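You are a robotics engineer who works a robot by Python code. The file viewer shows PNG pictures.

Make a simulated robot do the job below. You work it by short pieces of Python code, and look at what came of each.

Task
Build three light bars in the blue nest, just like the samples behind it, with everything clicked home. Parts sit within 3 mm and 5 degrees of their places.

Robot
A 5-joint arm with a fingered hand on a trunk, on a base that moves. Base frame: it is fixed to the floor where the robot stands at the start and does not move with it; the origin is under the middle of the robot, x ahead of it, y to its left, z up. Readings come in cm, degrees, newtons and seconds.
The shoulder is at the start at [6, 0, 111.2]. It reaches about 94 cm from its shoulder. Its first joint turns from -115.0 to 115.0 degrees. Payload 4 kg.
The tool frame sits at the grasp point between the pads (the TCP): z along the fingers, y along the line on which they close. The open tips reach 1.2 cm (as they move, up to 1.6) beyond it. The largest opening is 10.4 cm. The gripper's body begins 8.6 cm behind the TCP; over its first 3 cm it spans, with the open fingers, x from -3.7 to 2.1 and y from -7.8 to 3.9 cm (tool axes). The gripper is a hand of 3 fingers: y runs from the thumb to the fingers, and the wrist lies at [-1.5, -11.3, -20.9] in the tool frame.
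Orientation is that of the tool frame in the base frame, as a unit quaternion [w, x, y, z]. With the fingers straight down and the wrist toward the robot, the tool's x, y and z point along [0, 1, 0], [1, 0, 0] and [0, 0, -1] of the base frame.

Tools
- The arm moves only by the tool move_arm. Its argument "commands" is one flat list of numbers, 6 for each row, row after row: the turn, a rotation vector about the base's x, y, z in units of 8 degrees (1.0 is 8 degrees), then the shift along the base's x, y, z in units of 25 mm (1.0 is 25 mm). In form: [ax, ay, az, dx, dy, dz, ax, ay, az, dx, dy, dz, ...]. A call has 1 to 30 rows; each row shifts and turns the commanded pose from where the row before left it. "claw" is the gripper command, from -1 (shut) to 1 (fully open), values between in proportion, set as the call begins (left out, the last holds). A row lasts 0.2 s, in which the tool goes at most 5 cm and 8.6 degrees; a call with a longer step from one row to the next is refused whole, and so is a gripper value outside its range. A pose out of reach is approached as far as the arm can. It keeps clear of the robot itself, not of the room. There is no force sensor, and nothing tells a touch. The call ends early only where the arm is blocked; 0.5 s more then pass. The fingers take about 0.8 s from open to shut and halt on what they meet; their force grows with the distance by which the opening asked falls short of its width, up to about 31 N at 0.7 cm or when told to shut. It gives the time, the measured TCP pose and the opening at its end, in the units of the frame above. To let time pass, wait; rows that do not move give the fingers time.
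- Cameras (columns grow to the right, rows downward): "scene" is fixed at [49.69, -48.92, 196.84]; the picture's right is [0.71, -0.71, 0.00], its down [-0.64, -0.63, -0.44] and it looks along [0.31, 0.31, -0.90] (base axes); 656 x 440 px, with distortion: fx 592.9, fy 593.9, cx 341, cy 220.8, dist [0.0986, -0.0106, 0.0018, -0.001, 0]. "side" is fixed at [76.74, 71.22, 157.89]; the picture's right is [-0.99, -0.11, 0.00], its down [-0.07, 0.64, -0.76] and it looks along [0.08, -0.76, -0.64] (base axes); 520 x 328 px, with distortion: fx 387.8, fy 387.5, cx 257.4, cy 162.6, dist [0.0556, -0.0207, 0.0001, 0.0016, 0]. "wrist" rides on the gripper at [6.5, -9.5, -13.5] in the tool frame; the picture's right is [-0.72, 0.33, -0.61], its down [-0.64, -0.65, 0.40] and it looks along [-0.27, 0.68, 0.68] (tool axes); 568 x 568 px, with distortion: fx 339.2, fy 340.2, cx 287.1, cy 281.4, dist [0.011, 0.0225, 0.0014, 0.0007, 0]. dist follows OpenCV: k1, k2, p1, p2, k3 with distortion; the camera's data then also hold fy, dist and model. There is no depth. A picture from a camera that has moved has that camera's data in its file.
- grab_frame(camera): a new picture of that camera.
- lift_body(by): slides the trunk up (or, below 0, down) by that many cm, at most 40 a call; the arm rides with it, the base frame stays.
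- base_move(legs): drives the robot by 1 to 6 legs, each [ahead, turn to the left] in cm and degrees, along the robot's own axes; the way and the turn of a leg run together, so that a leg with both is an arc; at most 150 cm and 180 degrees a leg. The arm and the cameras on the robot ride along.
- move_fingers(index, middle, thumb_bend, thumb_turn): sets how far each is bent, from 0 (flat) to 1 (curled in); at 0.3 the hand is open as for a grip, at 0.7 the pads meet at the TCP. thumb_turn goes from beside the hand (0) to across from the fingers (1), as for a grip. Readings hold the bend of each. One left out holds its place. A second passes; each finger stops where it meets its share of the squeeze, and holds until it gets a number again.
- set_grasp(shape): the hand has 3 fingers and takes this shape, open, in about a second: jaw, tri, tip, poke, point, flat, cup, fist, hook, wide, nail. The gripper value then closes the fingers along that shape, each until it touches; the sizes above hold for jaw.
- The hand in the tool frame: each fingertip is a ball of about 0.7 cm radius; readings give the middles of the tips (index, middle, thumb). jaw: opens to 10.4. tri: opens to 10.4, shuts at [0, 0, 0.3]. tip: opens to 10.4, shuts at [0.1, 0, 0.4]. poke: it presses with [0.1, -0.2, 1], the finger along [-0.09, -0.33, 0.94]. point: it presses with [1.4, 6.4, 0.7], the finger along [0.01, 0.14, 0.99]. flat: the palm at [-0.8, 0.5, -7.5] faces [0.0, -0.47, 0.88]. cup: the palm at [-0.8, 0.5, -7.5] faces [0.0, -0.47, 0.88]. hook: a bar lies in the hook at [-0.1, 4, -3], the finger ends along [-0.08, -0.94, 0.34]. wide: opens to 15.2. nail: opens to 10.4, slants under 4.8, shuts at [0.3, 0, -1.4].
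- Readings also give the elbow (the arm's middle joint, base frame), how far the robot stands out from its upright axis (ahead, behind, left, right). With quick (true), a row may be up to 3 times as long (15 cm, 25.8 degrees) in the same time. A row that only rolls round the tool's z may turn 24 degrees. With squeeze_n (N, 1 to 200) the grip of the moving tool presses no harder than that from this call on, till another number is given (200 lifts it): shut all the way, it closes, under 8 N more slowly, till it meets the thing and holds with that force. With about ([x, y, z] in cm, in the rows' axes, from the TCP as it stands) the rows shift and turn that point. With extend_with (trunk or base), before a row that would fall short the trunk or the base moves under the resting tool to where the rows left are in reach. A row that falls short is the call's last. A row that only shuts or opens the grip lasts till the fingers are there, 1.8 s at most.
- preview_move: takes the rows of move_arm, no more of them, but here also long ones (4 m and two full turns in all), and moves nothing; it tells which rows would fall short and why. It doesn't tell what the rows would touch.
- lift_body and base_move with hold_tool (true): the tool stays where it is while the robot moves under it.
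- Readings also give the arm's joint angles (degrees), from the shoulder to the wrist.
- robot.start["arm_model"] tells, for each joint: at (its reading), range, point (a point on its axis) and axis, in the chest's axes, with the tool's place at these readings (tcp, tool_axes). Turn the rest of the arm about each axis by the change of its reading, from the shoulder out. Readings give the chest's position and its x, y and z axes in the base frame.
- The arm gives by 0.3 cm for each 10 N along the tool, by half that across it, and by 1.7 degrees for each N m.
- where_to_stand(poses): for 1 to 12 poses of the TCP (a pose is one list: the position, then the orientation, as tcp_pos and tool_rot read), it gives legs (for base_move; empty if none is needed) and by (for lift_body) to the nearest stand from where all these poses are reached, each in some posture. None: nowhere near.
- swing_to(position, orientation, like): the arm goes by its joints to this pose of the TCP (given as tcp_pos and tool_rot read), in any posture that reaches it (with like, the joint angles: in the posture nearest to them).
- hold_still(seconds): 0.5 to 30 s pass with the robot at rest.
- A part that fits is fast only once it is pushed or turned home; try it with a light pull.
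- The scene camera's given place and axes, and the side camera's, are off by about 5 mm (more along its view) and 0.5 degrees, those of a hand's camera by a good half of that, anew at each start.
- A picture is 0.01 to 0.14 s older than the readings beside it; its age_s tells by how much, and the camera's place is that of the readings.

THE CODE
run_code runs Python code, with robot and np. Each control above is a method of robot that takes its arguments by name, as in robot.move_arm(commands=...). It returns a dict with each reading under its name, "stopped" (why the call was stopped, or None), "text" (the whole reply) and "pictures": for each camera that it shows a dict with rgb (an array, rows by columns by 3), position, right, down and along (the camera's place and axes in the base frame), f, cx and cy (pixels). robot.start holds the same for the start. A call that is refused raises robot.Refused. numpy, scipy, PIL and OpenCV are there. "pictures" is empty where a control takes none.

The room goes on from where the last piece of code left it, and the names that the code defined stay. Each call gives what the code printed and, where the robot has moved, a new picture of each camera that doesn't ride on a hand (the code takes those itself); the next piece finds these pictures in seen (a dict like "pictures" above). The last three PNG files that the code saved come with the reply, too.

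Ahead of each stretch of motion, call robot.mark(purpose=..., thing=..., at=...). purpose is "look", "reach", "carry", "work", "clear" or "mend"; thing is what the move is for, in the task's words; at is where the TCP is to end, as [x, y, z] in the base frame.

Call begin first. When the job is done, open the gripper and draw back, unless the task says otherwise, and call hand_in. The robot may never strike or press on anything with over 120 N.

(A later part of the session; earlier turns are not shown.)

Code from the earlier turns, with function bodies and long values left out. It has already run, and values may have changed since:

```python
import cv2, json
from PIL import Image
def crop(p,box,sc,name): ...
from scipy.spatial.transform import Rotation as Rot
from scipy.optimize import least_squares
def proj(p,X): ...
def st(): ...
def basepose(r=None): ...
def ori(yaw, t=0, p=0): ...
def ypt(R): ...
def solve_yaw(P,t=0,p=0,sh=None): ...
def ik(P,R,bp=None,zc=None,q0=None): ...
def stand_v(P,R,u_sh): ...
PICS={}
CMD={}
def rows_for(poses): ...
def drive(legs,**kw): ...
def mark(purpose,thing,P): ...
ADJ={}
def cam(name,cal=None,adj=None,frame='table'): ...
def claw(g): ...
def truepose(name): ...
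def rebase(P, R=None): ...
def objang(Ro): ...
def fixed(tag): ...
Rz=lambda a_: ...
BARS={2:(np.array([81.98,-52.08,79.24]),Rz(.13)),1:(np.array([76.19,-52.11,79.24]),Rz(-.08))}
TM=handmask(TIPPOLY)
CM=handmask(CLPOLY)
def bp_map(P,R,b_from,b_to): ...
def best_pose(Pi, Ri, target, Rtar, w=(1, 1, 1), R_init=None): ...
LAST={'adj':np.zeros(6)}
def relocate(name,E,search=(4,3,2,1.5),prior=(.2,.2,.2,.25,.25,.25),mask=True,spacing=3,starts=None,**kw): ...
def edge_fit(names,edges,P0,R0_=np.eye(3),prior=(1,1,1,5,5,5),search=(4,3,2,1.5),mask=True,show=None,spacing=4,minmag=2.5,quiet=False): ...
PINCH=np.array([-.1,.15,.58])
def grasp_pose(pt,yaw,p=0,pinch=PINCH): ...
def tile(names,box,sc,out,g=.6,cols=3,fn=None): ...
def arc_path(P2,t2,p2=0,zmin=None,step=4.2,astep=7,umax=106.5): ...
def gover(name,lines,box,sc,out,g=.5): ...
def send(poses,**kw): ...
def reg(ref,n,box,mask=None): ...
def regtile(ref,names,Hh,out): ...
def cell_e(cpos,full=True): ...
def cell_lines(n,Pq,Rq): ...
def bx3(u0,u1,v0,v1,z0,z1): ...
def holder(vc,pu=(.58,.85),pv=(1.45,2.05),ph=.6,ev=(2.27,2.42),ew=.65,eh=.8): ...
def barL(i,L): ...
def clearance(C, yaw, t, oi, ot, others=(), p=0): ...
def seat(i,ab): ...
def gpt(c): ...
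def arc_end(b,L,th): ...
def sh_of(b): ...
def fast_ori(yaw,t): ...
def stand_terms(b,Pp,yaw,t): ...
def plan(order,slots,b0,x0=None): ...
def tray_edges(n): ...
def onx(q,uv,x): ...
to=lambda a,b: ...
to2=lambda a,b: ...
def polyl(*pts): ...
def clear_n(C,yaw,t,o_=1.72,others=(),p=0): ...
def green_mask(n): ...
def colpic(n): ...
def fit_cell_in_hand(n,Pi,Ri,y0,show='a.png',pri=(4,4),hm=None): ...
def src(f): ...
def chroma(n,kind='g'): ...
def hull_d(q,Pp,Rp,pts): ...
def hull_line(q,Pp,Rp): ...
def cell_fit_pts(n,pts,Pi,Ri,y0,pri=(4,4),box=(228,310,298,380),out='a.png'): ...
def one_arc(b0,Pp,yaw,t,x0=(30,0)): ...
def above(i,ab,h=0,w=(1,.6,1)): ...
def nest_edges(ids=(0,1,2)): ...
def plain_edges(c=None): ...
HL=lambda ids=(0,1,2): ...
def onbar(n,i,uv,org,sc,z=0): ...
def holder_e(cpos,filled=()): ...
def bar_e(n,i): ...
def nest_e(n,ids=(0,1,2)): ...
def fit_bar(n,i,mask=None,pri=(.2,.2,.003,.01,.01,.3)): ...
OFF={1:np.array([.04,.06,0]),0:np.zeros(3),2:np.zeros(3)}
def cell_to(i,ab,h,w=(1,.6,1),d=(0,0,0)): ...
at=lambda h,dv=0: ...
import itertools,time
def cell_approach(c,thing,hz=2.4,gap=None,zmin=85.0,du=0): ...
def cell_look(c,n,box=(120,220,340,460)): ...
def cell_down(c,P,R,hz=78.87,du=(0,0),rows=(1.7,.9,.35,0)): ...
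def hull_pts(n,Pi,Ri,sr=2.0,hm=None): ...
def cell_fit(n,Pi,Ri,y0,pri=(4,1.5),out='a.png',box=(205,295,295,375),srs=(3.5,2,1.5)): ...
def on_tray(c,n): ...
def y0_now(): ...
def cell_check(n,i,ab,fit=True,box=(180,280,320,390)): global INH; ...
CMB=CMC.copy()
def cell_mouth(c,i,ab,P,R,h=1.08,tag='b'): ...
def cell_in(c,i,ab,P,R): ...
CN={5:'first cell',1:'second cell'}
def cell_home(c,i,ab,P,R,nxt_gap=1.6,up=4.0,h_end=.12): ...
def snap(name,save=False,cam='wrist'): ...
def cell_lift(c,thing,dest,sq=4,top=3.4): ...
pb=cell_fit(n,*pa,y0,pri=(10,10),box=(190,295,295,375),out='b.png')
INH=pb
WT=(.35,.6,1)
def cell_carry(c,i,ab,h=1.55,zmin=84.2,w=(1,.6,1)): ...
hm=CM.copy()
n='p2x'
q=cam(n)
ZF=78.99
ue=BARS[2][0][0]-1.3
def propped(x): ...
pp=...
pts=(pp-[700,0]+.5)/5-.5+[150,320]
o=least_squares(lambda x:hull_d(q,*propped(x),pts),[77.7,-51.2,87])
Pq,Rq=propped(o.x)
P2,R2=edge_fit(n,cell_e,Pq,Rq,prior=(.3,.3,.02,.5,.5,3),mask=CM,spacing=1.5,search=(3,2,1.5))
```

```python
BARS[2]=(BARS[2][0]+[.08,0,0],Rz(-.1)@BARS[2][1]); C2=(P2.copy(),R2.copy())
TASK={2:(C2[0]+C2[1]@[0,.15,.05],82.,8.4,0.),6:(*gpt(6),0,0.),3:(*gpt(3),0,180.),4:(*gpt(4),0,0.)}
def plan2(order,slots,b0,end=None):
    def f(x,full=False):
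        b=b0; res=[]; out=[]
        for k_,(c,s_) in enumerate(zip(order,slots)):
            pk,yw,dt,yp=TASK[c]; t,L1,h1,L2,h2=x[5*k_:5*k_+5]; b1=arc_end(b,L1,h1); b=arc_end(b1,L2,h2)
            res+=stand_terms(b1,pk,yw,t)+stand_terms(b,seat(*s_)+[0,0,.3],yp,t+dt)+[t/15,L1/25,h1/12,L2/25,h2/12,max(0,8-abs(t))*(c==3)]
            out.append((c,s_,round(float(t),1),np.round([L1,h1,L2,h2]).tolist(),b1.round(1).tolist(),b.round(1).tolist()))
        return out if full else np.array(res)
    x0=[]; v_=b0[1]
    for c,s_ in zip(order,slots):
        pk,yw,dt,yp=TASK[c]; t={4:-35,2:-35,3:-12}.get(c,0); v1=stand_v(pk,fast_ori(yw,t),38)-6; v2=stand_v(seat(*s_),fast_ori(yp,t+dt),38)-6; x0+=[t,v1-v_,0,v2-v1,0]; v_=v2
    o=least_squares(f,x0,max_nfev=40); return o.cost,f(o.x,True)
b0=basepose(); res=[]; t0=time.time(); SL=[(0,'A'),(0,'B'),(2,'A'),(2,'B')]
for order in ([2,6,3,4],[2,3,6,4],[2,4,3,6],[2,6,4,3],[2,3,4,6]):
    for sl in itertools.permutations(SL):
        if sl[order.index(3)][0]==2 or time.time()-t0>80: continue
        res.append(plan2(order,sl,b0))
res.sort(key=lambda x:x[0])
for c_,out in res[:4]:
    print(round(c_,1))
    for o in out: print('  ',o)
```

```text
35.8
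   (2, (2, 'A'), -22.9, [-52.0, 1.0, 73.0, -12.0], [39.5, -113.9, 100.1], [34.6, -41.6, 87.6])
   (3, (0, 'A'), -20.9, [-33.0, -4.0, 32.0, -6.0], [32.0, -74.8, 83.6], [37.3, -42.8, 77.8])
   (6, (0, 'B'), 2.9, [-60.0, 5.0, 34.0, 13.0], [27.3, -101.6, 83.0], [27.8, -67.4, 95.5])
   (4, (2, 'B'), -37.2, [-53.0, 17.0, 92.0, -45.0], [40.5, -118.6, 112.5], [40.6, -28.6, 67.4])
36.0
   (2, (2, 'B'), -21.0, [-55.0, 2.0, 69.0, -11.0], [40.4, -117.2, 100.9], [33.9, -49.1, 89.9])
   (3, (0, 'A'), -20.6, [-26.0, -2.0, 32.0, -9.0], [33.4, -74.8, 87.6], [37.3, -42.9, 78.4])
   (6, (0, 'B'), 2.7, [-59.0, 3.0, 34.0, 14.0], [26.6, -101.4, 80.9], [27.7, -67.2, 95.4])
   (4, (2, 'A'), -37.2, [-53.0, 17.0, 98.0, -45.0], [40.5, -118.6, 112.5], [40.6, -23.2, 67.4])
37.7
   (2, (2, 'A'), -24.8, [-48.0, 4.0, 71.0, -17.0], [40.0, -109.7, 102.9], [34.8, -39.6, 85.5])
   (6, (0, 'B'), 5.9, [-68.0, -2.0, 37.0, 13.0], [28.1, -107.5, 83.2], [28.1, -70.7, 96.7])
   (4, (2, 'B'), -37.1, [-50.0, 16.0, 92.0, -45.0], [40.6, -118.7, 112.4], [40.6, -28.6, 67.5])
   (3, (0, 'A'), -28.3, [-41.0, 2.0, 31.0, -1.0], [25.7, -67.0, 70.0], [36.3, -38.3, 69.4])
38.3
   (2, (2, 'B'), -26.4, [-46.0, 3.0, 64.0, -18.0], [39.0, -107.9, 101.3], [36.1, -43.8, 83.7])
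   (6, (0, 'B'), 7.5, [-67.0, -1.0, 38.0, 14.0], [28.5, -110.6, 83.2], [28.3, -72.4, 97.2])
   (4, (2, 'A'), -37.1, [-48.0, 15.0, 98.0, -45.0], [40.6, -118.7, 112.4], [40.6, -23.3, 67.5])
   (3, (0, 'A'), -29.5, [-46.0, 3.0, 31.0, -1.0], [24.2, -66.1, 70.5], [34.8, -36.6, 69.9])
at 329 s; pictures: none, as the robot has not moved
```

```python
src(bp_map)
def rel_to(b_from,b_to,P,R):
    Rr=Rz(b_to[2]-b_from[2]); return np.r_[b_to[:2],0]+Rr@(np.array(P)-np.r_[b_from[:2],0]),Rr@R
def one_arc(b0,Pp,yaw,t,x0=(30,0)):
    f=lambda x:np.array(stand_terms(arc_end(b0,*x),Pp,yaw,t)+[x[0]/25,x[1]/12])
    o=least_squares(f,x0); return o.x,arc_end(b0,*o.x),o.fun
b0=basepose(); pk=TASK[2][0]; Rp=ori(82,-26); Gp=pk-Rp@PINCH
leg,b1,fun=one_arc(b0,Gp,82,-26,(-45,0)); print(leg,b1,fun, ik(Gp,Rp,b1))
Gm,Rm=rel_to(b1,b0,Gp+[0,0,5.2],Rp); print(Gm,ypt(Rm))
ps=arc_path(Gm,-26,0,zmin=85.3,step=4.6,astep=8); ps=[(CMD['P']+[0,0,1.2],CMD['R'])]+ps
print(robot.preview_move(commands=rows_for(ps))['text'],len(ps)); print(np.array([np.r_[p,ypt(R)] for p,R in ps]))
```

```text
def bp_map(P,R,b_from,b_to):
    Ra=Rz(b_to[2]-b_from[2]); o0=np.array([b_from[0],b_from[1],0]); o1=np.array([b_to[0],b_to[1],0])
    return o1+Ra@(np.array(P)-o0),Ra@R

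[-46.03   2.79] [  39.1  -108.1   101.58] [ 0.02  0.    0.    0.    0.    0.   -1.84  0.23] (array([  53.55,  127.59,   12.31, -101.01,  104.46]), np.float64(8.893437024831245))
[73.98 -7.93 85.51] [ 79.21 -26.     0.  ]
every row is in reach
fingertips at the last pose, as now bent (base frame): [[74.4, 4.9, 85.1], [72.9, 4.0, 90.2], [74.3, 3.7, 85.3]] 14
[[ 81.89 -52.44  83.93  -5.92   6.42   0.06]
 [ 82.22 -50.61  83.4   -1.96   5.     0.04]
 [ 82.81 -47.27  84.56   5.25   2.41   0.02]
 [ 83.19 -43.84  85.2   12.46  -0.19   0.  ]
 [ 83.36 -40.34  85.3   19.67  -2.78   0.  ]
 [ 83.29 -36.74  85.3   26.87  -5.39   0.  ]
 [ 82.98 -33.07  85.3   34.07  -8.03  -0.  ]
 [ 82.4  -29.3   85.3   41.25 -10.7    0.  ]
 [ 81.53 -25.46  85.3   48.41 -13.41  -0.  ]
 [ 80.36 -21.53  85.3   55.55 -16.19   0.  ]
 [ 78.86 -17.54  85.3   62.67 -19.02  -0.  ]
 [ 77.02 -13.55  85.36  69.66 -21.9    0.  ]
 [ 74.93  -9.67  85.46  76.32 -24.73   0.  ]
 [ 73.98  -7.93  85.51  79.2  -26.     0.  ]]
at 329 s; pictures: scene, side
```

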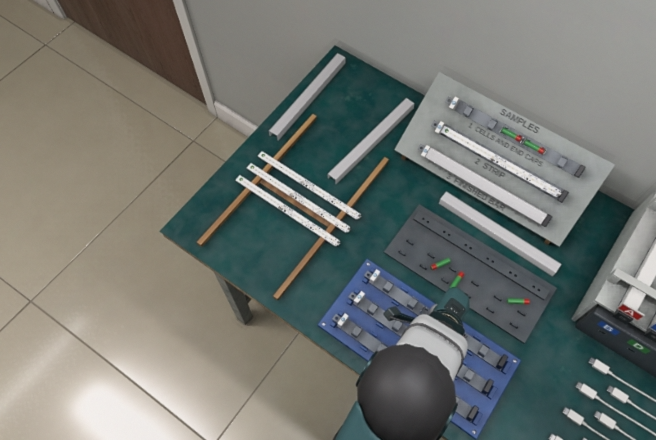

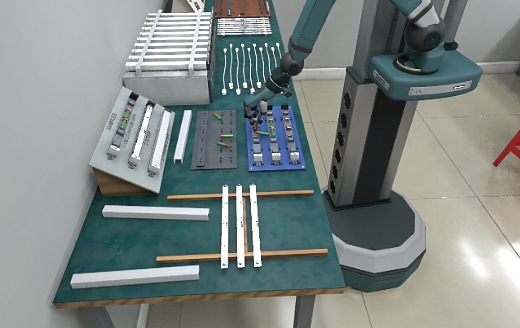

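```python
ps=ps[1:]; ps[0]=(ps[0][0]+[0,-.5,.5],ori(solve_yaw(ps[0][0]+[0,-.5,.5],5.2),5.2))
pv=robot.preview_move(commands=rows_for(ps+[(Gm-[0,0,2.6],Rm),(Gm-[0,0,5.4],Rm)]))['text']; print(pv); assert pv.startswith('every')
mark('mend','third cell',Gp)
r=send(ps,claw=claw(1.7)); print(r['joint angles'],r['fingertips']); snap('s_b')
r=drive([leg]); snap('b2j')
Image.fromarray(PICS['b2j']['rgb']).resize((1136,1136),Image.BICUBIC).save('a.png')
```

```text
every row is in reach
fingertips at the last pose, as now bent (base frame): [[74.4, 4.9, 79.7], [72.9, 4.0, 84.8], [74.3, 3.7, 79.9]]
t=332.6 P=[73.95 -7.97 85.56] ypt=[ 79.  -26.3  -0.7] err=[-0.02 -0.03  0.05] gap=1.76 base=[ 30.97 -62.79  98.78] zc=111.21 stop=None
[49.8, 47.9, 0.0, 95.7, 0.0, -8.5, -39.1] [[0.0, 1.52, 0.43], [-0.96, -0.36, -4.74], [-0.02, -1.64, 0.28]]
t=335.4 P=[ 79.51 -51.15  85.54] ypt=[ 81.5 -26.5  -0.6] err=[0. 0. 0.] gap=1.76 base=[  38.91 -107.79  101.22] zc=111.15 stop=None
at 335 s; pictures: scene, side, a.png
```

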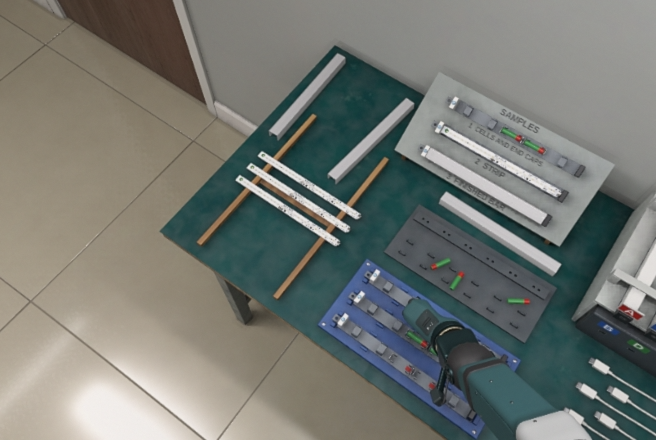

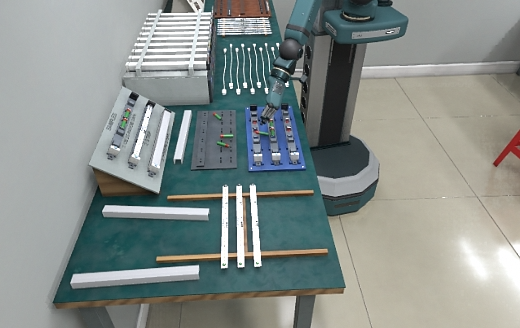

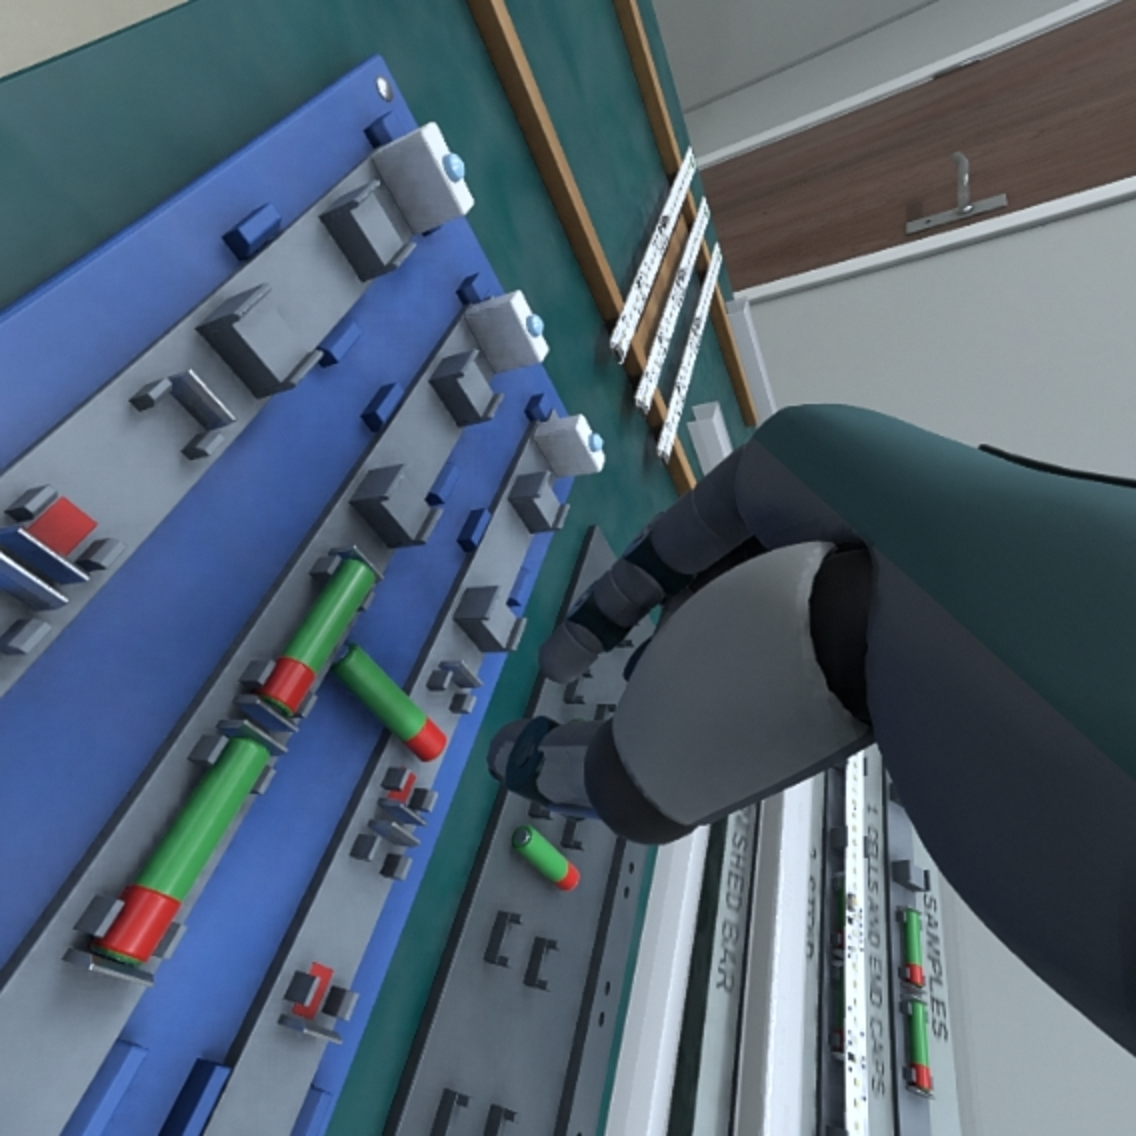

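```python
n='b2j'; LAST['adj']=np.zeros(6)
P,R=relocate(n,nest_e(n),mask=TM,spacing=2,prior=(.3,.3,.3,.25,.25,.25))
Pq,Rq=edge_fit(n,cell_e,*C2,prior=(.1,.1,.05,.5,.5,2),mask=TM,spacing=1.5,search=(3,2,1.5)); print(C2[0])
gover(n,nest_e(n)+cell_lines(n,Pq,Rq),(40,200,320,540),3,'b.png',g=.9)
C2=(.5*(C2[0]+Pq),Rq); pk=C2[0]+C2[1]@[0,.12,0]+[0,0,.05]; yw=objang(Rq)[0]
rebase(P,R); G,Rg=grasp_pose(pk,yw,0); print(G,ypt(Rg))
r=send([(G+[0,0,z_],Rg) for z_ in (4,2.2,1.4)]); n='b2k'; snap(n)
P,R=relocate(n,nest_e(n),mask=TM,spacing=2,prior=(.3,.3,.3,.25,.25,.25)); print(P+R@PINCH-pk)
gover(n,nest_e(n)+cell_lines(n,*C2),(120,240,340,440),5,'a.png',g=.9)
```

```text
reloc [ 0.1  -0.2   0.    0.19 -0.08 -0.03] score [22.8 22.8 22.8]
fit [ 79.94 -51.23  79.78] angles [82.63 -8.42  0.01] n 62 med 0.32 sd [0.04 0.02 0.04 0.5  0.47 0.43]
[ 79.91 -51.12  79.81]
[ 79.44 -51.26  80.3 ] [ 82.63 -27.04  -0.  ]
t=336.9 P=[ 79.27 -51.18  81.83] ypt=[ 82.7 -26.8   0. ] err=[-0.16  0.08  0.13] gap=1.76 base=[  38.91 -107.84  101.19] zc=111.15 stop=None
reloc [ 0.13 -0.22 -0.07  0.34 -0.12  0.  ] score [22.5 22.5 22.5]
[-0.02 -0.12  1.45]
at 337 s; pictures: scene, side, b.png, a.png
```

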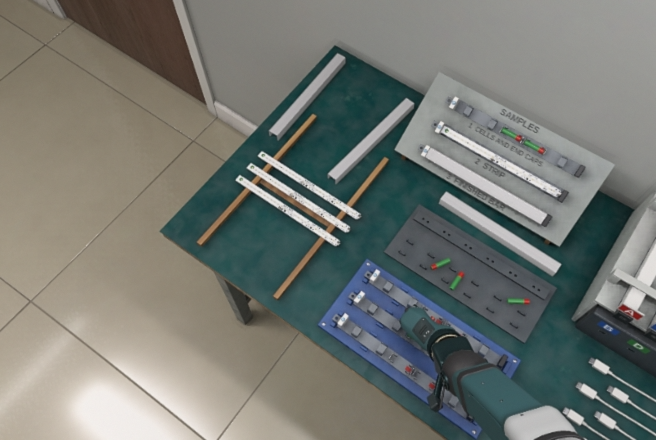

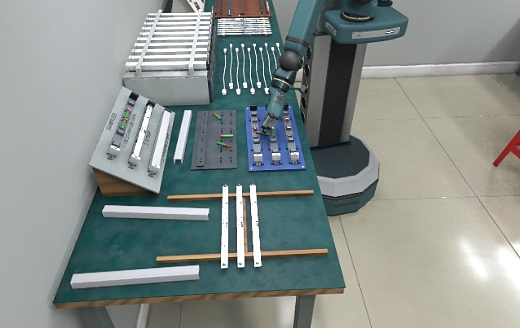

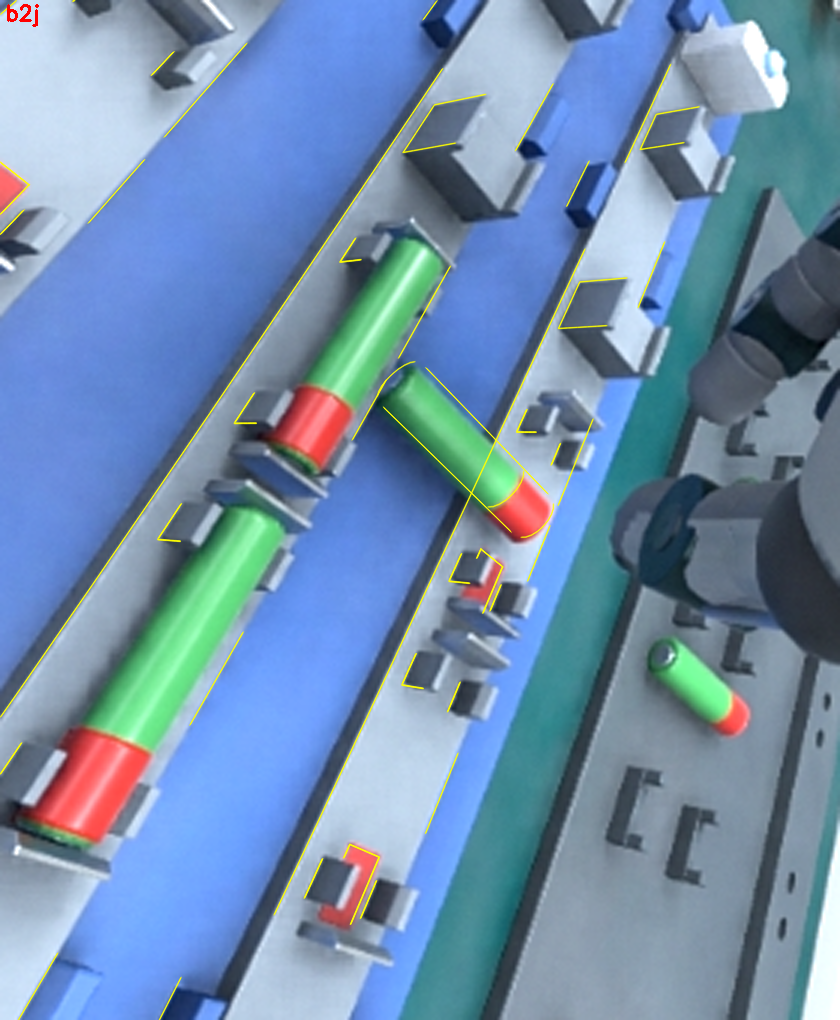

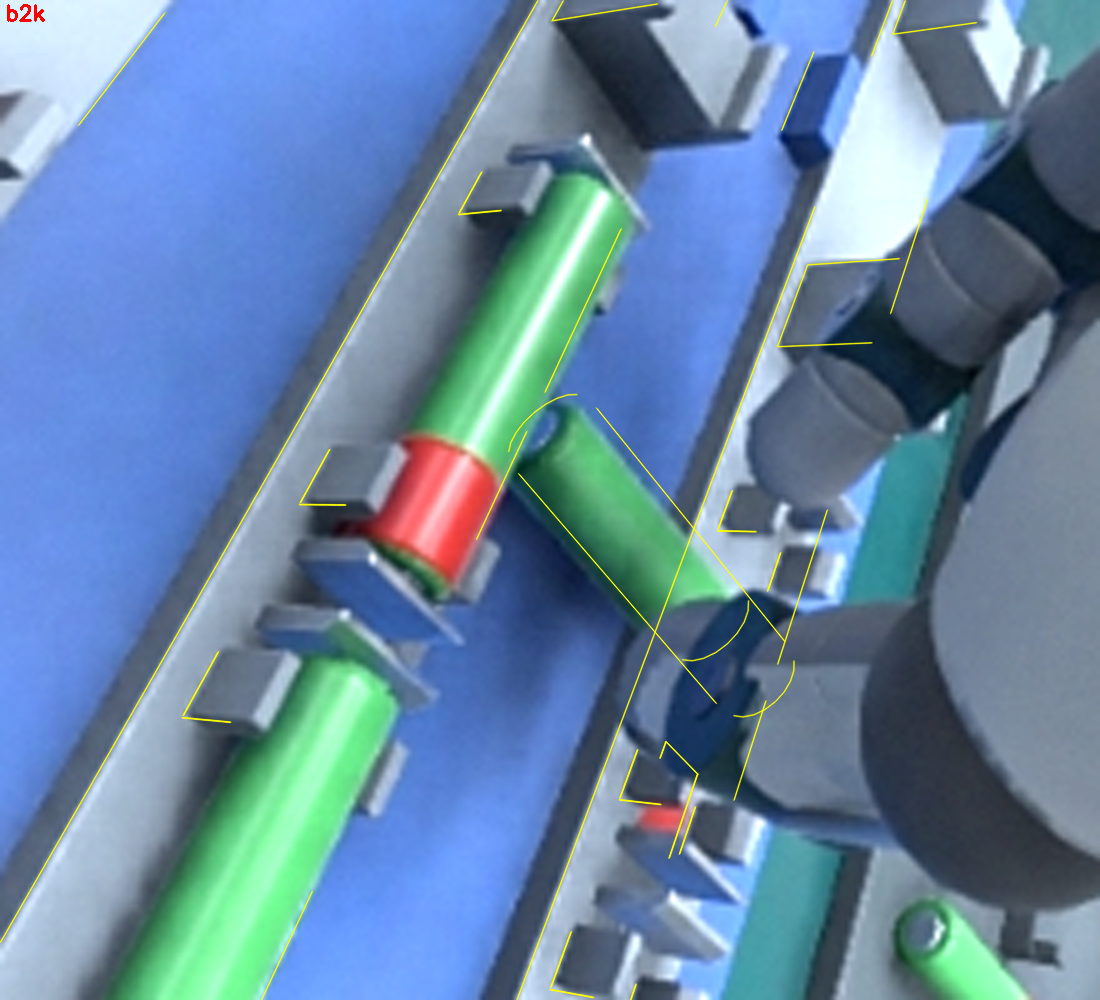

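```python
Pq,Rq=edge_fit(n,cell_e,C2[0]+[0,-.1,0],C2[1],prior=(.05,.2,.03,.5,.5,2),mask=TM,spacing=1.5,search=(3,2,1.5))
rebase(P,R); pk=Pq+Rq@[0,.12,0]+[0,0,.02]; G,Rg=grasp_pose(pk,82.6,0); print(G-P)
r=send([(G+[0,0,z_],Rg) for z_ in (.7,.2,0)]); n='b2l'; snap(n)
P,R=relocate(n,nest_e(n),mask=TM,spacing=2,prior=(.3,.3,.3,.25,.25,.25))
Pq,Rq=edge_fit(n,cell_e,Pq,Rq,prior=(.05,.2,.03,.5,.5,2),mask=TM,spacing=1.5,search=(3,2,1.5))
print('pinch-cell',P+R@PINCH-Pq,'cell in tool',R.T@(Pq-P),r['fingertips'],'lag',P-G)
gover(n,nest_e(n)+cell_lines(n,Pq,Rq),(170,250,340,420),6,'a.png',g=.8)
```

```text
fit [ 79.88 -51.35  79.78] angles [82.21 -8.37  0.  ] n 57 med 0.26 sd [0.03 0.02 0.03 0.5  0.49 0.61]
[-0.02 -0.05 -1.49]
t=337.8 P=[ 79.38 -51.28  80.21] ypt=[ 83.  -26.6   0.7] err=[-0.02  0.15 -0.05] gap=1.76 base=[  38.92 -107.82  101.19] zc=111.15 stop=None
reloc [ 0.16 -0.17  0.04  0.28 -0.23  0.12] score [21.8 20.1 21.8 21.7 21.8]
fit [ 79.88 -51.36  79.78] angles [81.54 -8.4  -0.  ] n 47 med 0.38 sd [0.03 0.02 0.03 0.5  0.48 0.62]
pinch-cell [ 0.02 -0.05  0.  ] cell in tool [-0.08  0.19  0.57] [[0.0, 1.52, 0.43], [-0.96, -0.36, -4.74], [-0.02, -1.64, 0.28]] lag [ 0.14 -0.07  0.  ]
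at 338 s; pictures: scene, side, a.png
```

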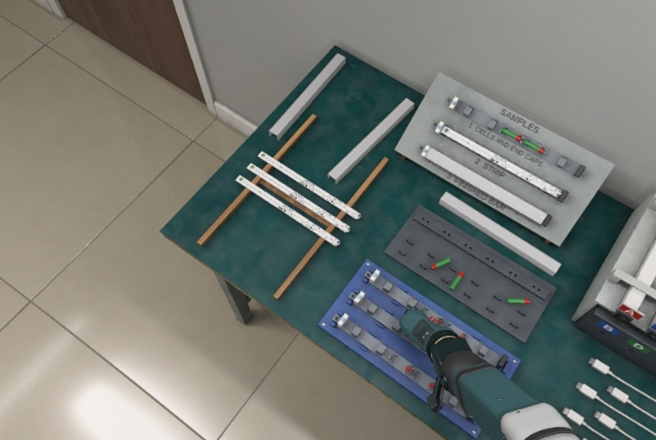

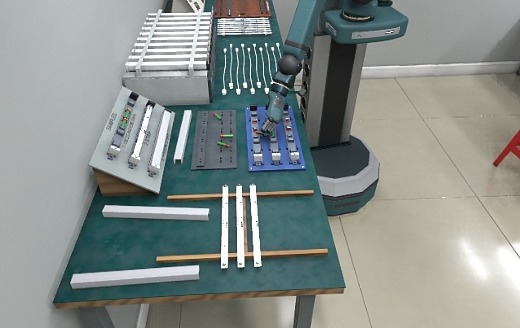

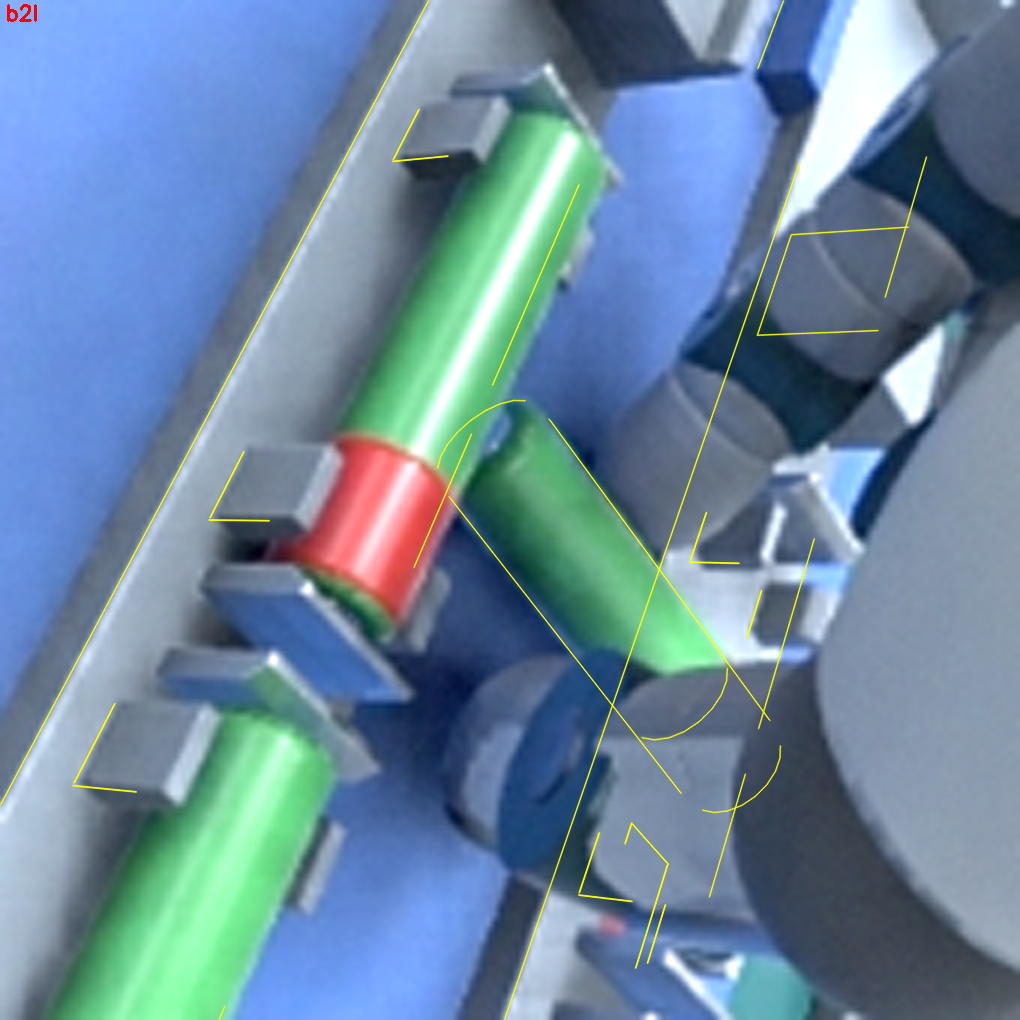

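```python
Pi,Ri=R.T@(Pq-P),R.T@Rq
def apart(r=None): f_=np.array((r or st())['fingertips']); return f_[0,1]-f_[2,1]
def cell_close(c,sq=4):
    G,Rg=CMD['P'].copy(),CMD['R']
    r=send([(G,Rg)]*3,claw=-1,squeeze_n=sq); print(r['fingertips'],apart()); snap('b%dg'%c); return r
def cell_up(c,dest,zs=(.15,.35,.7,1.3,2.2,3.4),purpose='carry'):
    G,Rg=CMD['P'].copy(),CMD['R']; mark(purpose,CN[c],dest)
    r=send([(G+[0,0,z_],Rg) for z_ in zs]); print(r['fingertips'],'apart',apart())
    snap('b%dh'%c); tile(['b%dg'%c,'b%dh'%c],(180,280,330,400),4,'a.png',cols=2); return r
r=cell_close(2)
if 1.9<apart()<2.35: r=cell_up(2,seat(2,'A')+[0,0,.8],zs=(.2,.6,1.4,2.8,4.4))
```

```text
t=339.4 P=[ 79.37 -51.3   80.24] ypt=[ 83.  -26.6   0.7] err=[-0.03  0.13 -0.02] gap=0.72 base=[  38.91 -107.84  101.19] zc=111.15 stop=None
[[0.12, 1.01, 0.37], [-0.93, -0.32, -5.25], [-0.01, -1.14, 0.32]] 2.15
t=340.8 P=[ 79.32 -51.26  84.61] ypt=[ 82.8 -26.6   0.5] err=[-0.07  0.17 -0.05] gap=0.7 base=[  38.9  -107.84  101.19] zc=111.15 stop=None
[[0.12, 1.01, 0.37], [-0.85, -0.28, -5.51], [-0.01, -1.14, 0.32]] apart 2.15
at 341 s; pictures: scene, side, a.png
```

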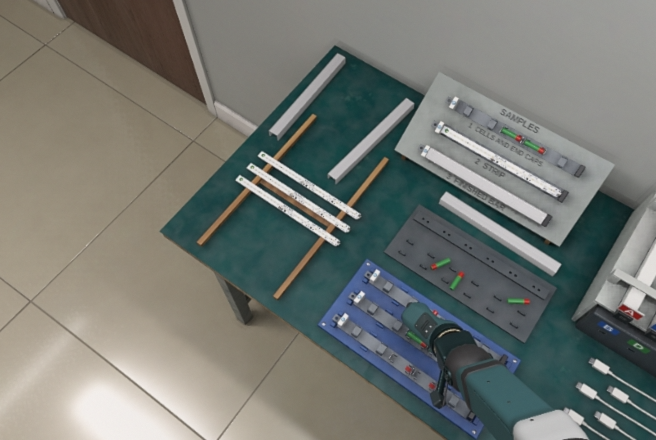

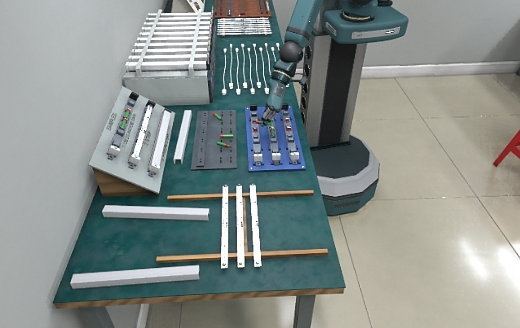

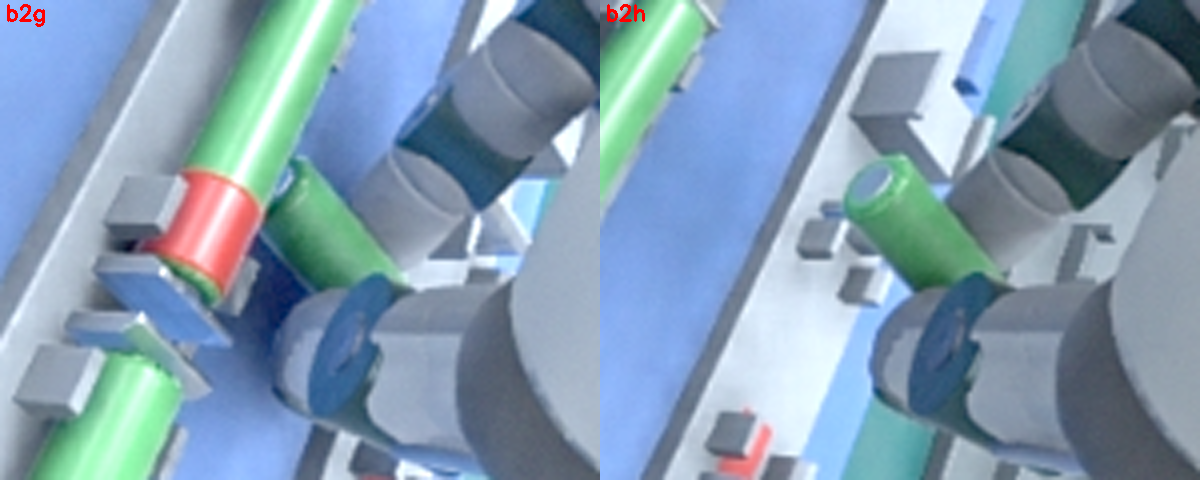

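```python
n='b2h'; ADJ[n]=ADJ['b2l'].copy()
INH=cell_fit(n,Pi,Ri,y0_now(),pri=(3,2),box=(210,295,300,375))
P,R=truepose(n); b0=basepose()
for sl in ((2,'A'),(0,'A'),(2,'B'),(0,'B')):
    Rtool=BARS[sl[0]][1]@INH[1].T; e=ypt(Rtool); Pt=seat(*sl)-Rtool@INH[0]
    leg,b1,fun=one_arc(b0,Pt,e[0],e[1],(70,-10)); print(sl,e,leg,b1)
    rest=[s for s in SL if s!=sl]; out=[]
    for order in ([3,6,4],[6,3,4]):
        for s3 in itertools.permutations(rest):
            if s3[order.index(3)][0]==0: out.append(plan2(order,s3,b1))
    c_,o_=min(out,key=lambda x:x[0]); print('   total',c_+.5*(fun**2).sum(),o_)
```

```text
n 79 res -0.24 0.48 pinch pt [ 0.01  0.11  0.57  1.26 -0.98] centre in hand [-0.05  0.11  0.59] world [ 79.81 -51.33  84.1 ] [82.76 -9.46  0.09] tool [ 82.89 -26.91   0.17]
(2, 'A') [  0.12 -17.45   0.05] [ 69.55 -16.75] [ 35.5  -38.63  84.44]
   total 32.58101977882356 [(3, (0, 'A'), -20.6, [-37.0, -3.0, 33.0, -4.0], [31.0, -75.3, 81.7], [36.9, -42.8, 77.7]), (6, (0, 'B'), 2.4, [-59.0, 6.0, 34.0, 12.0], [27.4, -100.8, 83.6], [27.7, -66.9, 95.4]), (4, (2, 'B'), -37.2, [-53.0, 17.0, 92.0, -45.0], [40.5, -118.6, 112.5], [40.6, -28.6, 67.4])]
(0, 'A') [  0.12 -17.45   0.05] [ 65.33 -11.8 ] [ 32.89 -42.9   89.39]
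   total 179.46311837194 [(3, (0, 'B'), -18.3, [-36.0, -3.0, 30.0, -4.0], [31.5, -78.8, 86.2], [34.6, -48.5, 82.3]), (6, (2, 'B'), 5.5, [-58.0, 5.0, 34.0, 10.0], [29.5, -106.0, 87.8], [28.0, -71.7, 97.5]), (4, (2, 'A'), -37.2, [-49.0, 15.0, 98.0, -45.0], [40.5, -118.6, 112.5], [40.6, -23.2, 67.4])]
(2, 'B') [  0.12 -17.45   0.05] [ 64.01 -16.75] [ 35.77 -44.13  84.44]
   total 32.67056285442748 [(3, (0, 'A'), -20.0, [-32.0, -3.0, 33.0, -5.0], [31.9, -75.9, 81.6], [38.0, -43.7, 76.9]), (6, (0, 'B'), 3.6, [-60.0, 6.0, 35.0, 13.0], [27.5, -103.1, 83.1], [27.8, -68.2, 95.8]), (4, (2, 'A'), -37.2, [-52.0, 17.0, 98.0, -45.0], [40.5, -118.6, 112.5], [40.6, -23.2, 67.4])]
(0, 'B') [  0.12 -17.45   0.05] [ 59.74 -11.7 ] [ 33.35 -48.47  89.49]
   total 201.99265297625723 [(3, (0, 'A'), -18.1, [-30.0, -3.0, 35.0, -5.0], [32.3, -78.7, 86.6], [36.0, -43.9, 81.2]), (6, (2, 'B'), 5.2, [-62.0, 5.0, 34.0, 11.0], [29.0, -105.6, 85.8], [28.4, -71.3, 96.3]), (4, (2, 'A'), -37.2, [-49.0, 16.0, 98.0, -45.0], [40.5, -118.6, 112.5], [40.6, -23.2, 67.4])]
at 341 s; pictures: a.png
```

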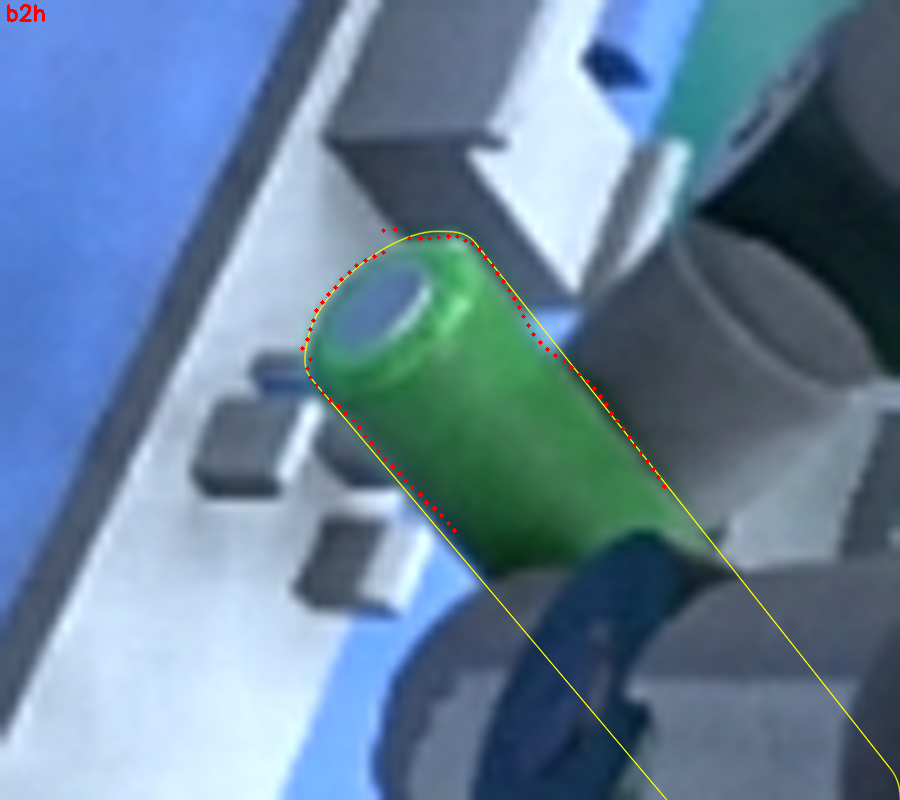

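```python
Rtool=BARS[2][1]@INH[1].T; Pt=seat(2,'B')-Rtool@INH[0]
leg,b1,fun=one_arc(b0,Pt,*ypt(Rtool)[:2],(70,-10)); mark('carry',CN[2],Pt)
r=drive([leg]); print(apart()); snap('s_c')
cv2.line(CMB,(250,328),(268,350),1,28)
P,R=cell_carry(2,2,'B',h=1.6,zmin=85)
```

```text
t=344.6 P=[90.51 -0.7  84.5 ] ypt=[ 66.5 -26.8   0.7] err=[0. 0. 0.] gap=0.7 base=[ 35.61 -43.41  84.57] zc=111.15 stop=None
2.15
left over [-0.25  0.28 -0.21] tool [  0.01 -17.7    0.35]
t=348.7 P=[ 82.01 -56.76  82.13] ypt=[ -0.2 -17.6   0.3] err=[ 0.02 -0.23  0.04] gap=0.33 base=[ 35.57 -43.39  84.53] zc=111.17 stop=None
19 [[0.11, 1.09, 0.46], [-0.85, -0.44, -5.46], [-0.01, -1.14, 0.32]]
reloc [ 0.05 -0.09 -0.01  0.04  0.15  0.03] score [22.1 22.  12.1 22.1 15.5 22.1]
n 78 res -0.27 0.55 pinch pt [-0.02  0.15  0.69 -1.55  0.1 ] centre in hand [-0.07  0.15  0.71] world [ 82.21 -57.19  81.46] [-2.01 -0.04  0.34] tool [ -0.26 -17.58   0.42]
cell - seat [ 0.12 -0.44  1.51] [-2.01 -0.04  0.34]
at 349 s; pictures: scene, side, a.png
```

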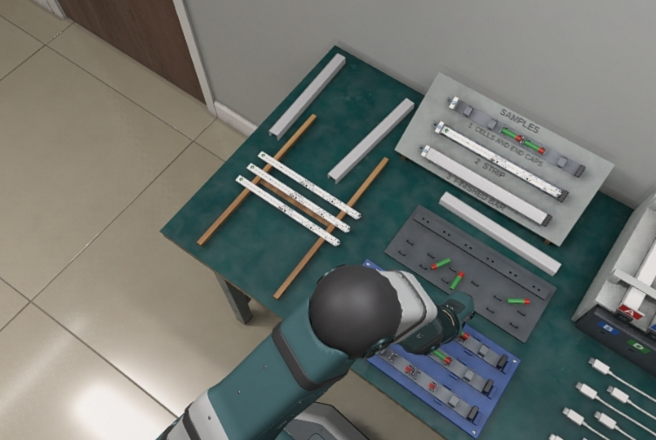

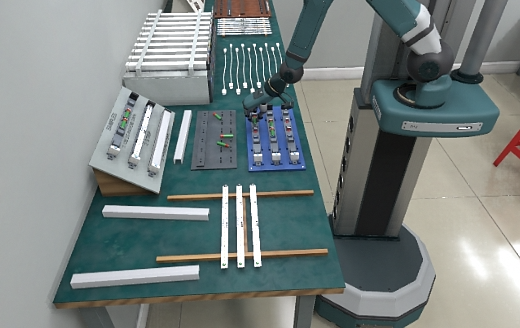

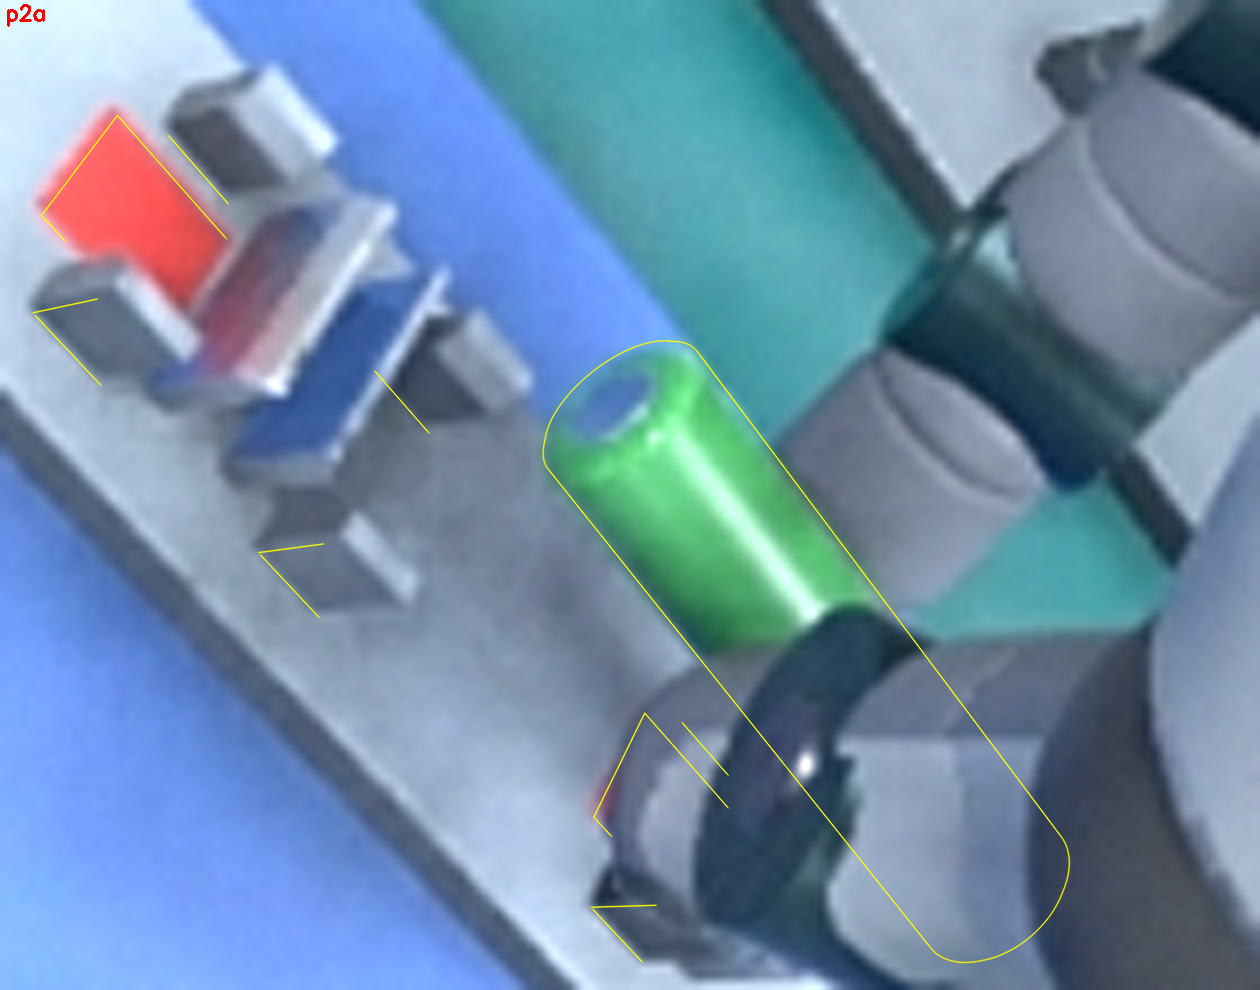

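```python
OFF[2]=np.array([.01,.06,0]); YF={'y':.125}
y0_tips=y0_now
def y0_now(): return YF['y'] if YF.get('y') is not None else y0_tips()
INH=cell_fit('p2a',*INH,.125,pri=(2,1),out=None)
P,R=cell_mouth(2,2,'B',P,R,h=1.1)
```

```text
n 78 res -0.22 0.56 pinch pt [ 0.03  0.13  0.66 -0.44 -0.07] centre in hand [-0.06  0.12  0.69] world [ 82.19 -57.17  81.48] [-2.45 -0.11  0.34] tool [ -0.26 -17.58   0.42]
left over [-0.97  1.09 -0.79] tool [  1.68 -18.42   1.23]
t=349.8 P=[ 81.96 -56.19  81.76] ypt=[  2.  -18.4   1.3] err=[0.   0.18 0.08] gap=0.33 base=[ 35.57 -43.38  84.53] zc=111.17 stop=None
reloc [-0.06 -0.15  0.    0.05  0.35  0.08] score [21.3 19.5  9.8 19.  21.3 21.3]
n 76 res -0.13 0.47 pinch pt [ 0.01  0.13  0.65  0.51 -0.27] centre in hand [-0.07  0.12  0.68] world [ 82.1  -56.65  81.18] [ 0.16 -1.17  1.53] tool [  2.2  -18.34   1.68]
cell - seat [0.   0.04 1.24] [ 0.16 -1.17  1.53]
at 350 s; pictures: scene, side, a.png
```

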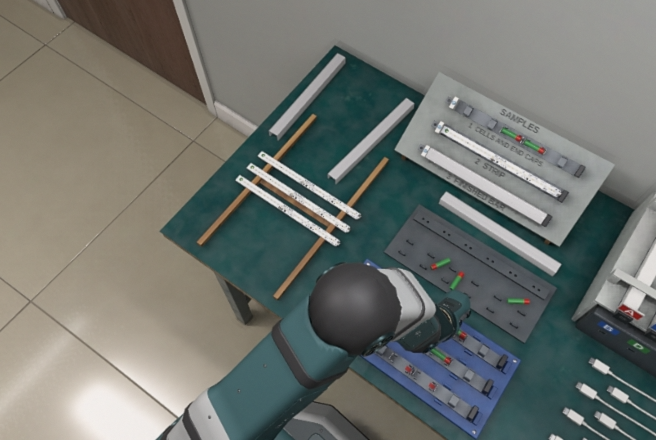

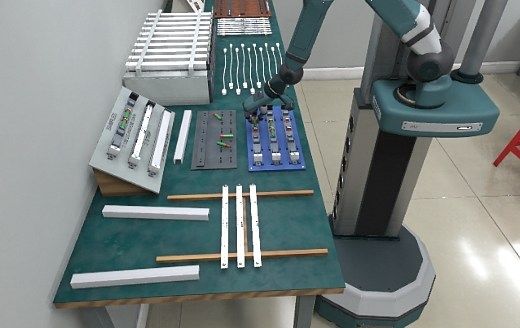

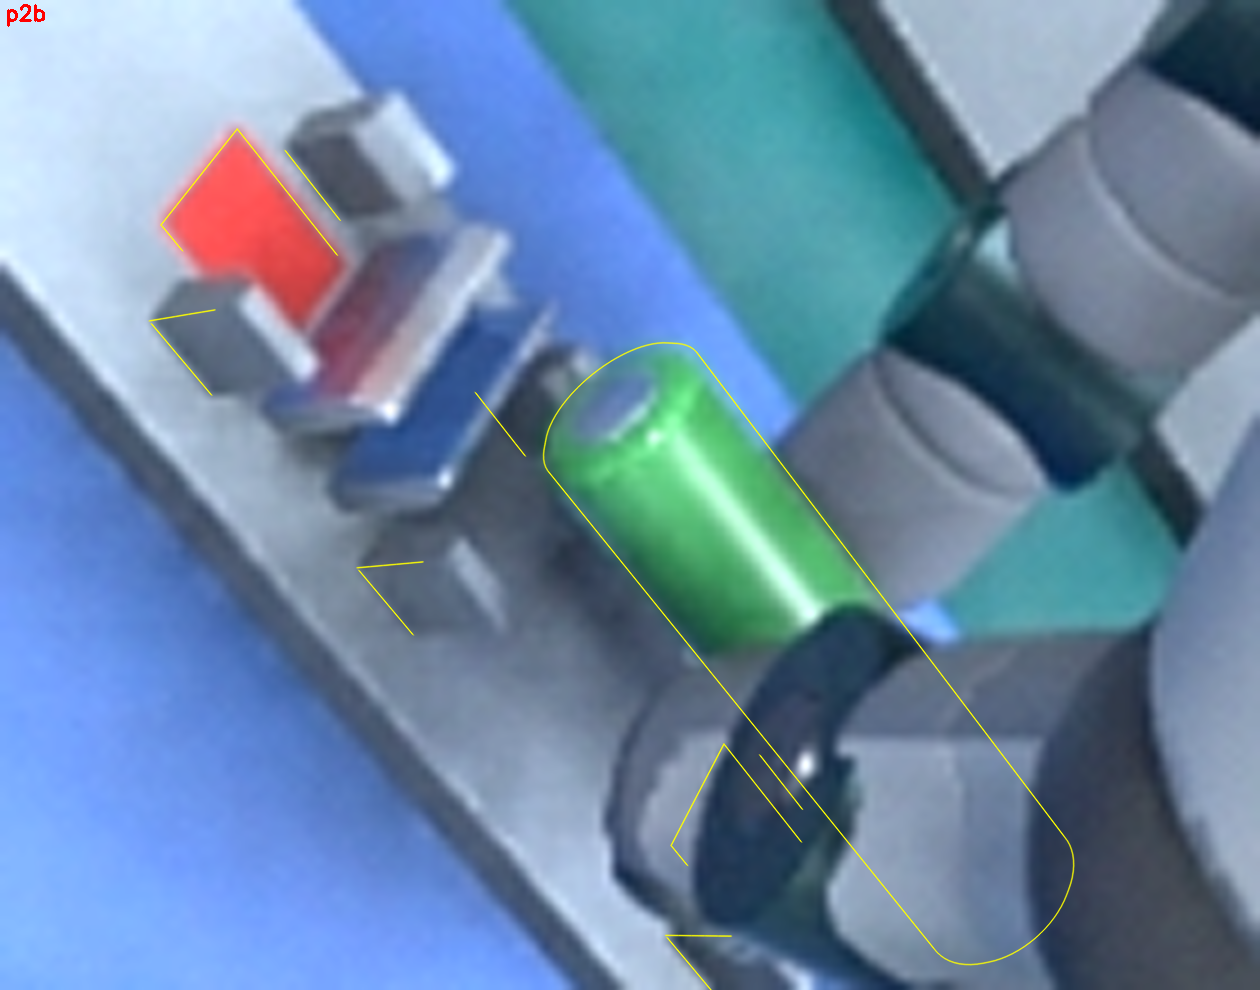

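```python
def cell_in(c,i,ab,P,R,push=.3):
    rebase(P,R); G,Rg=cell_to(i,ab,0); h=P[2]-G[2]; mark('work',CN[c],G)
    r=send([(G+[0,0,z_],Rg) for z_ in (h-.25,h-.6,.12,-.12,-push)]); print(r['fingertips']); n='p%dc'%c; snap(n,False)
    P,R=cell_check(n,i,ab,fit=False); print('lag',P-CMD['P']); return P,R
def cell_pull(c,i,ab,P,R,up=.3):
    G=CMD['P'].copy(); G[2]=P[2]+up; mark('work',CN[c],G)
    r=send([(G-[0,0,.2],CMD['R']),(G,CMD['R'])]); n='p%dd'%c; snap(n); print('apart',apart())
    P2,R2=relocate(n,nest_e(n,[k for k in range(3) if k!=i]),mask=CMB,spacing=2,prior=(.2,.2,.2,.2,.2,.2))
    c0=proj(cam('p%dc'%c),[seat(i,ab)+[0,2.4,0]])[0]; box=(int(c0[0])-26,int(c0[1])-24,int(c0[0])+4,int(c0[1])+14)
    print('hand rose',P2-P,'holder shift seen',reg('p%dc'%c,n,box),'if it had stayed',proj(cam(n),[seat(i,ab)+[0,2.4,0]])[0]-c0)
    tile(['p%dc'%c,n],(190,290,300,380),6,'b.png',g=.9,cols=2,fn=lambda k:[l+OFF[i] for l in barL(i,holder_e([0,9,9]))]+[hull_line(cam(k),seat(i,ab)+OFF[i],BARS[i][1])]); return P2,R2
P,R=cell_in(2,2,'B',P,R,push=.3); e=P+R@INH[0]-seat(2,'B')-OFF[2]
```

```text
left over [-0.89  1.01 -0.73] tool [  1.19 -18.09   1.12]
t=351.0 P=[ 81.86 -56.22  80.78] ypt=[  0.7 -18.2   0.1] err=[-0.13  0.19  0.51] gap=0.33 base=[ 35.49 -43.42  84.53] zc=111.22 stop=None
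[[0.11, 1.09, 0.46], [-0.85, -0.44, -5.46], [-0.01, -1.14, 0.32]]
reloc [ 0.11 -0.09  0.02  0.11  0.27  0.15] score [21.7 21.7 21.8 21.7 21.8 10.3 20.2  9.8]
cell - seat [0.06 0.04 0.23] [-0.73 -0.91  0.19]
lag [0.05 0.04 0.53]
at 351 s; pictures: scene, side, a.png
```

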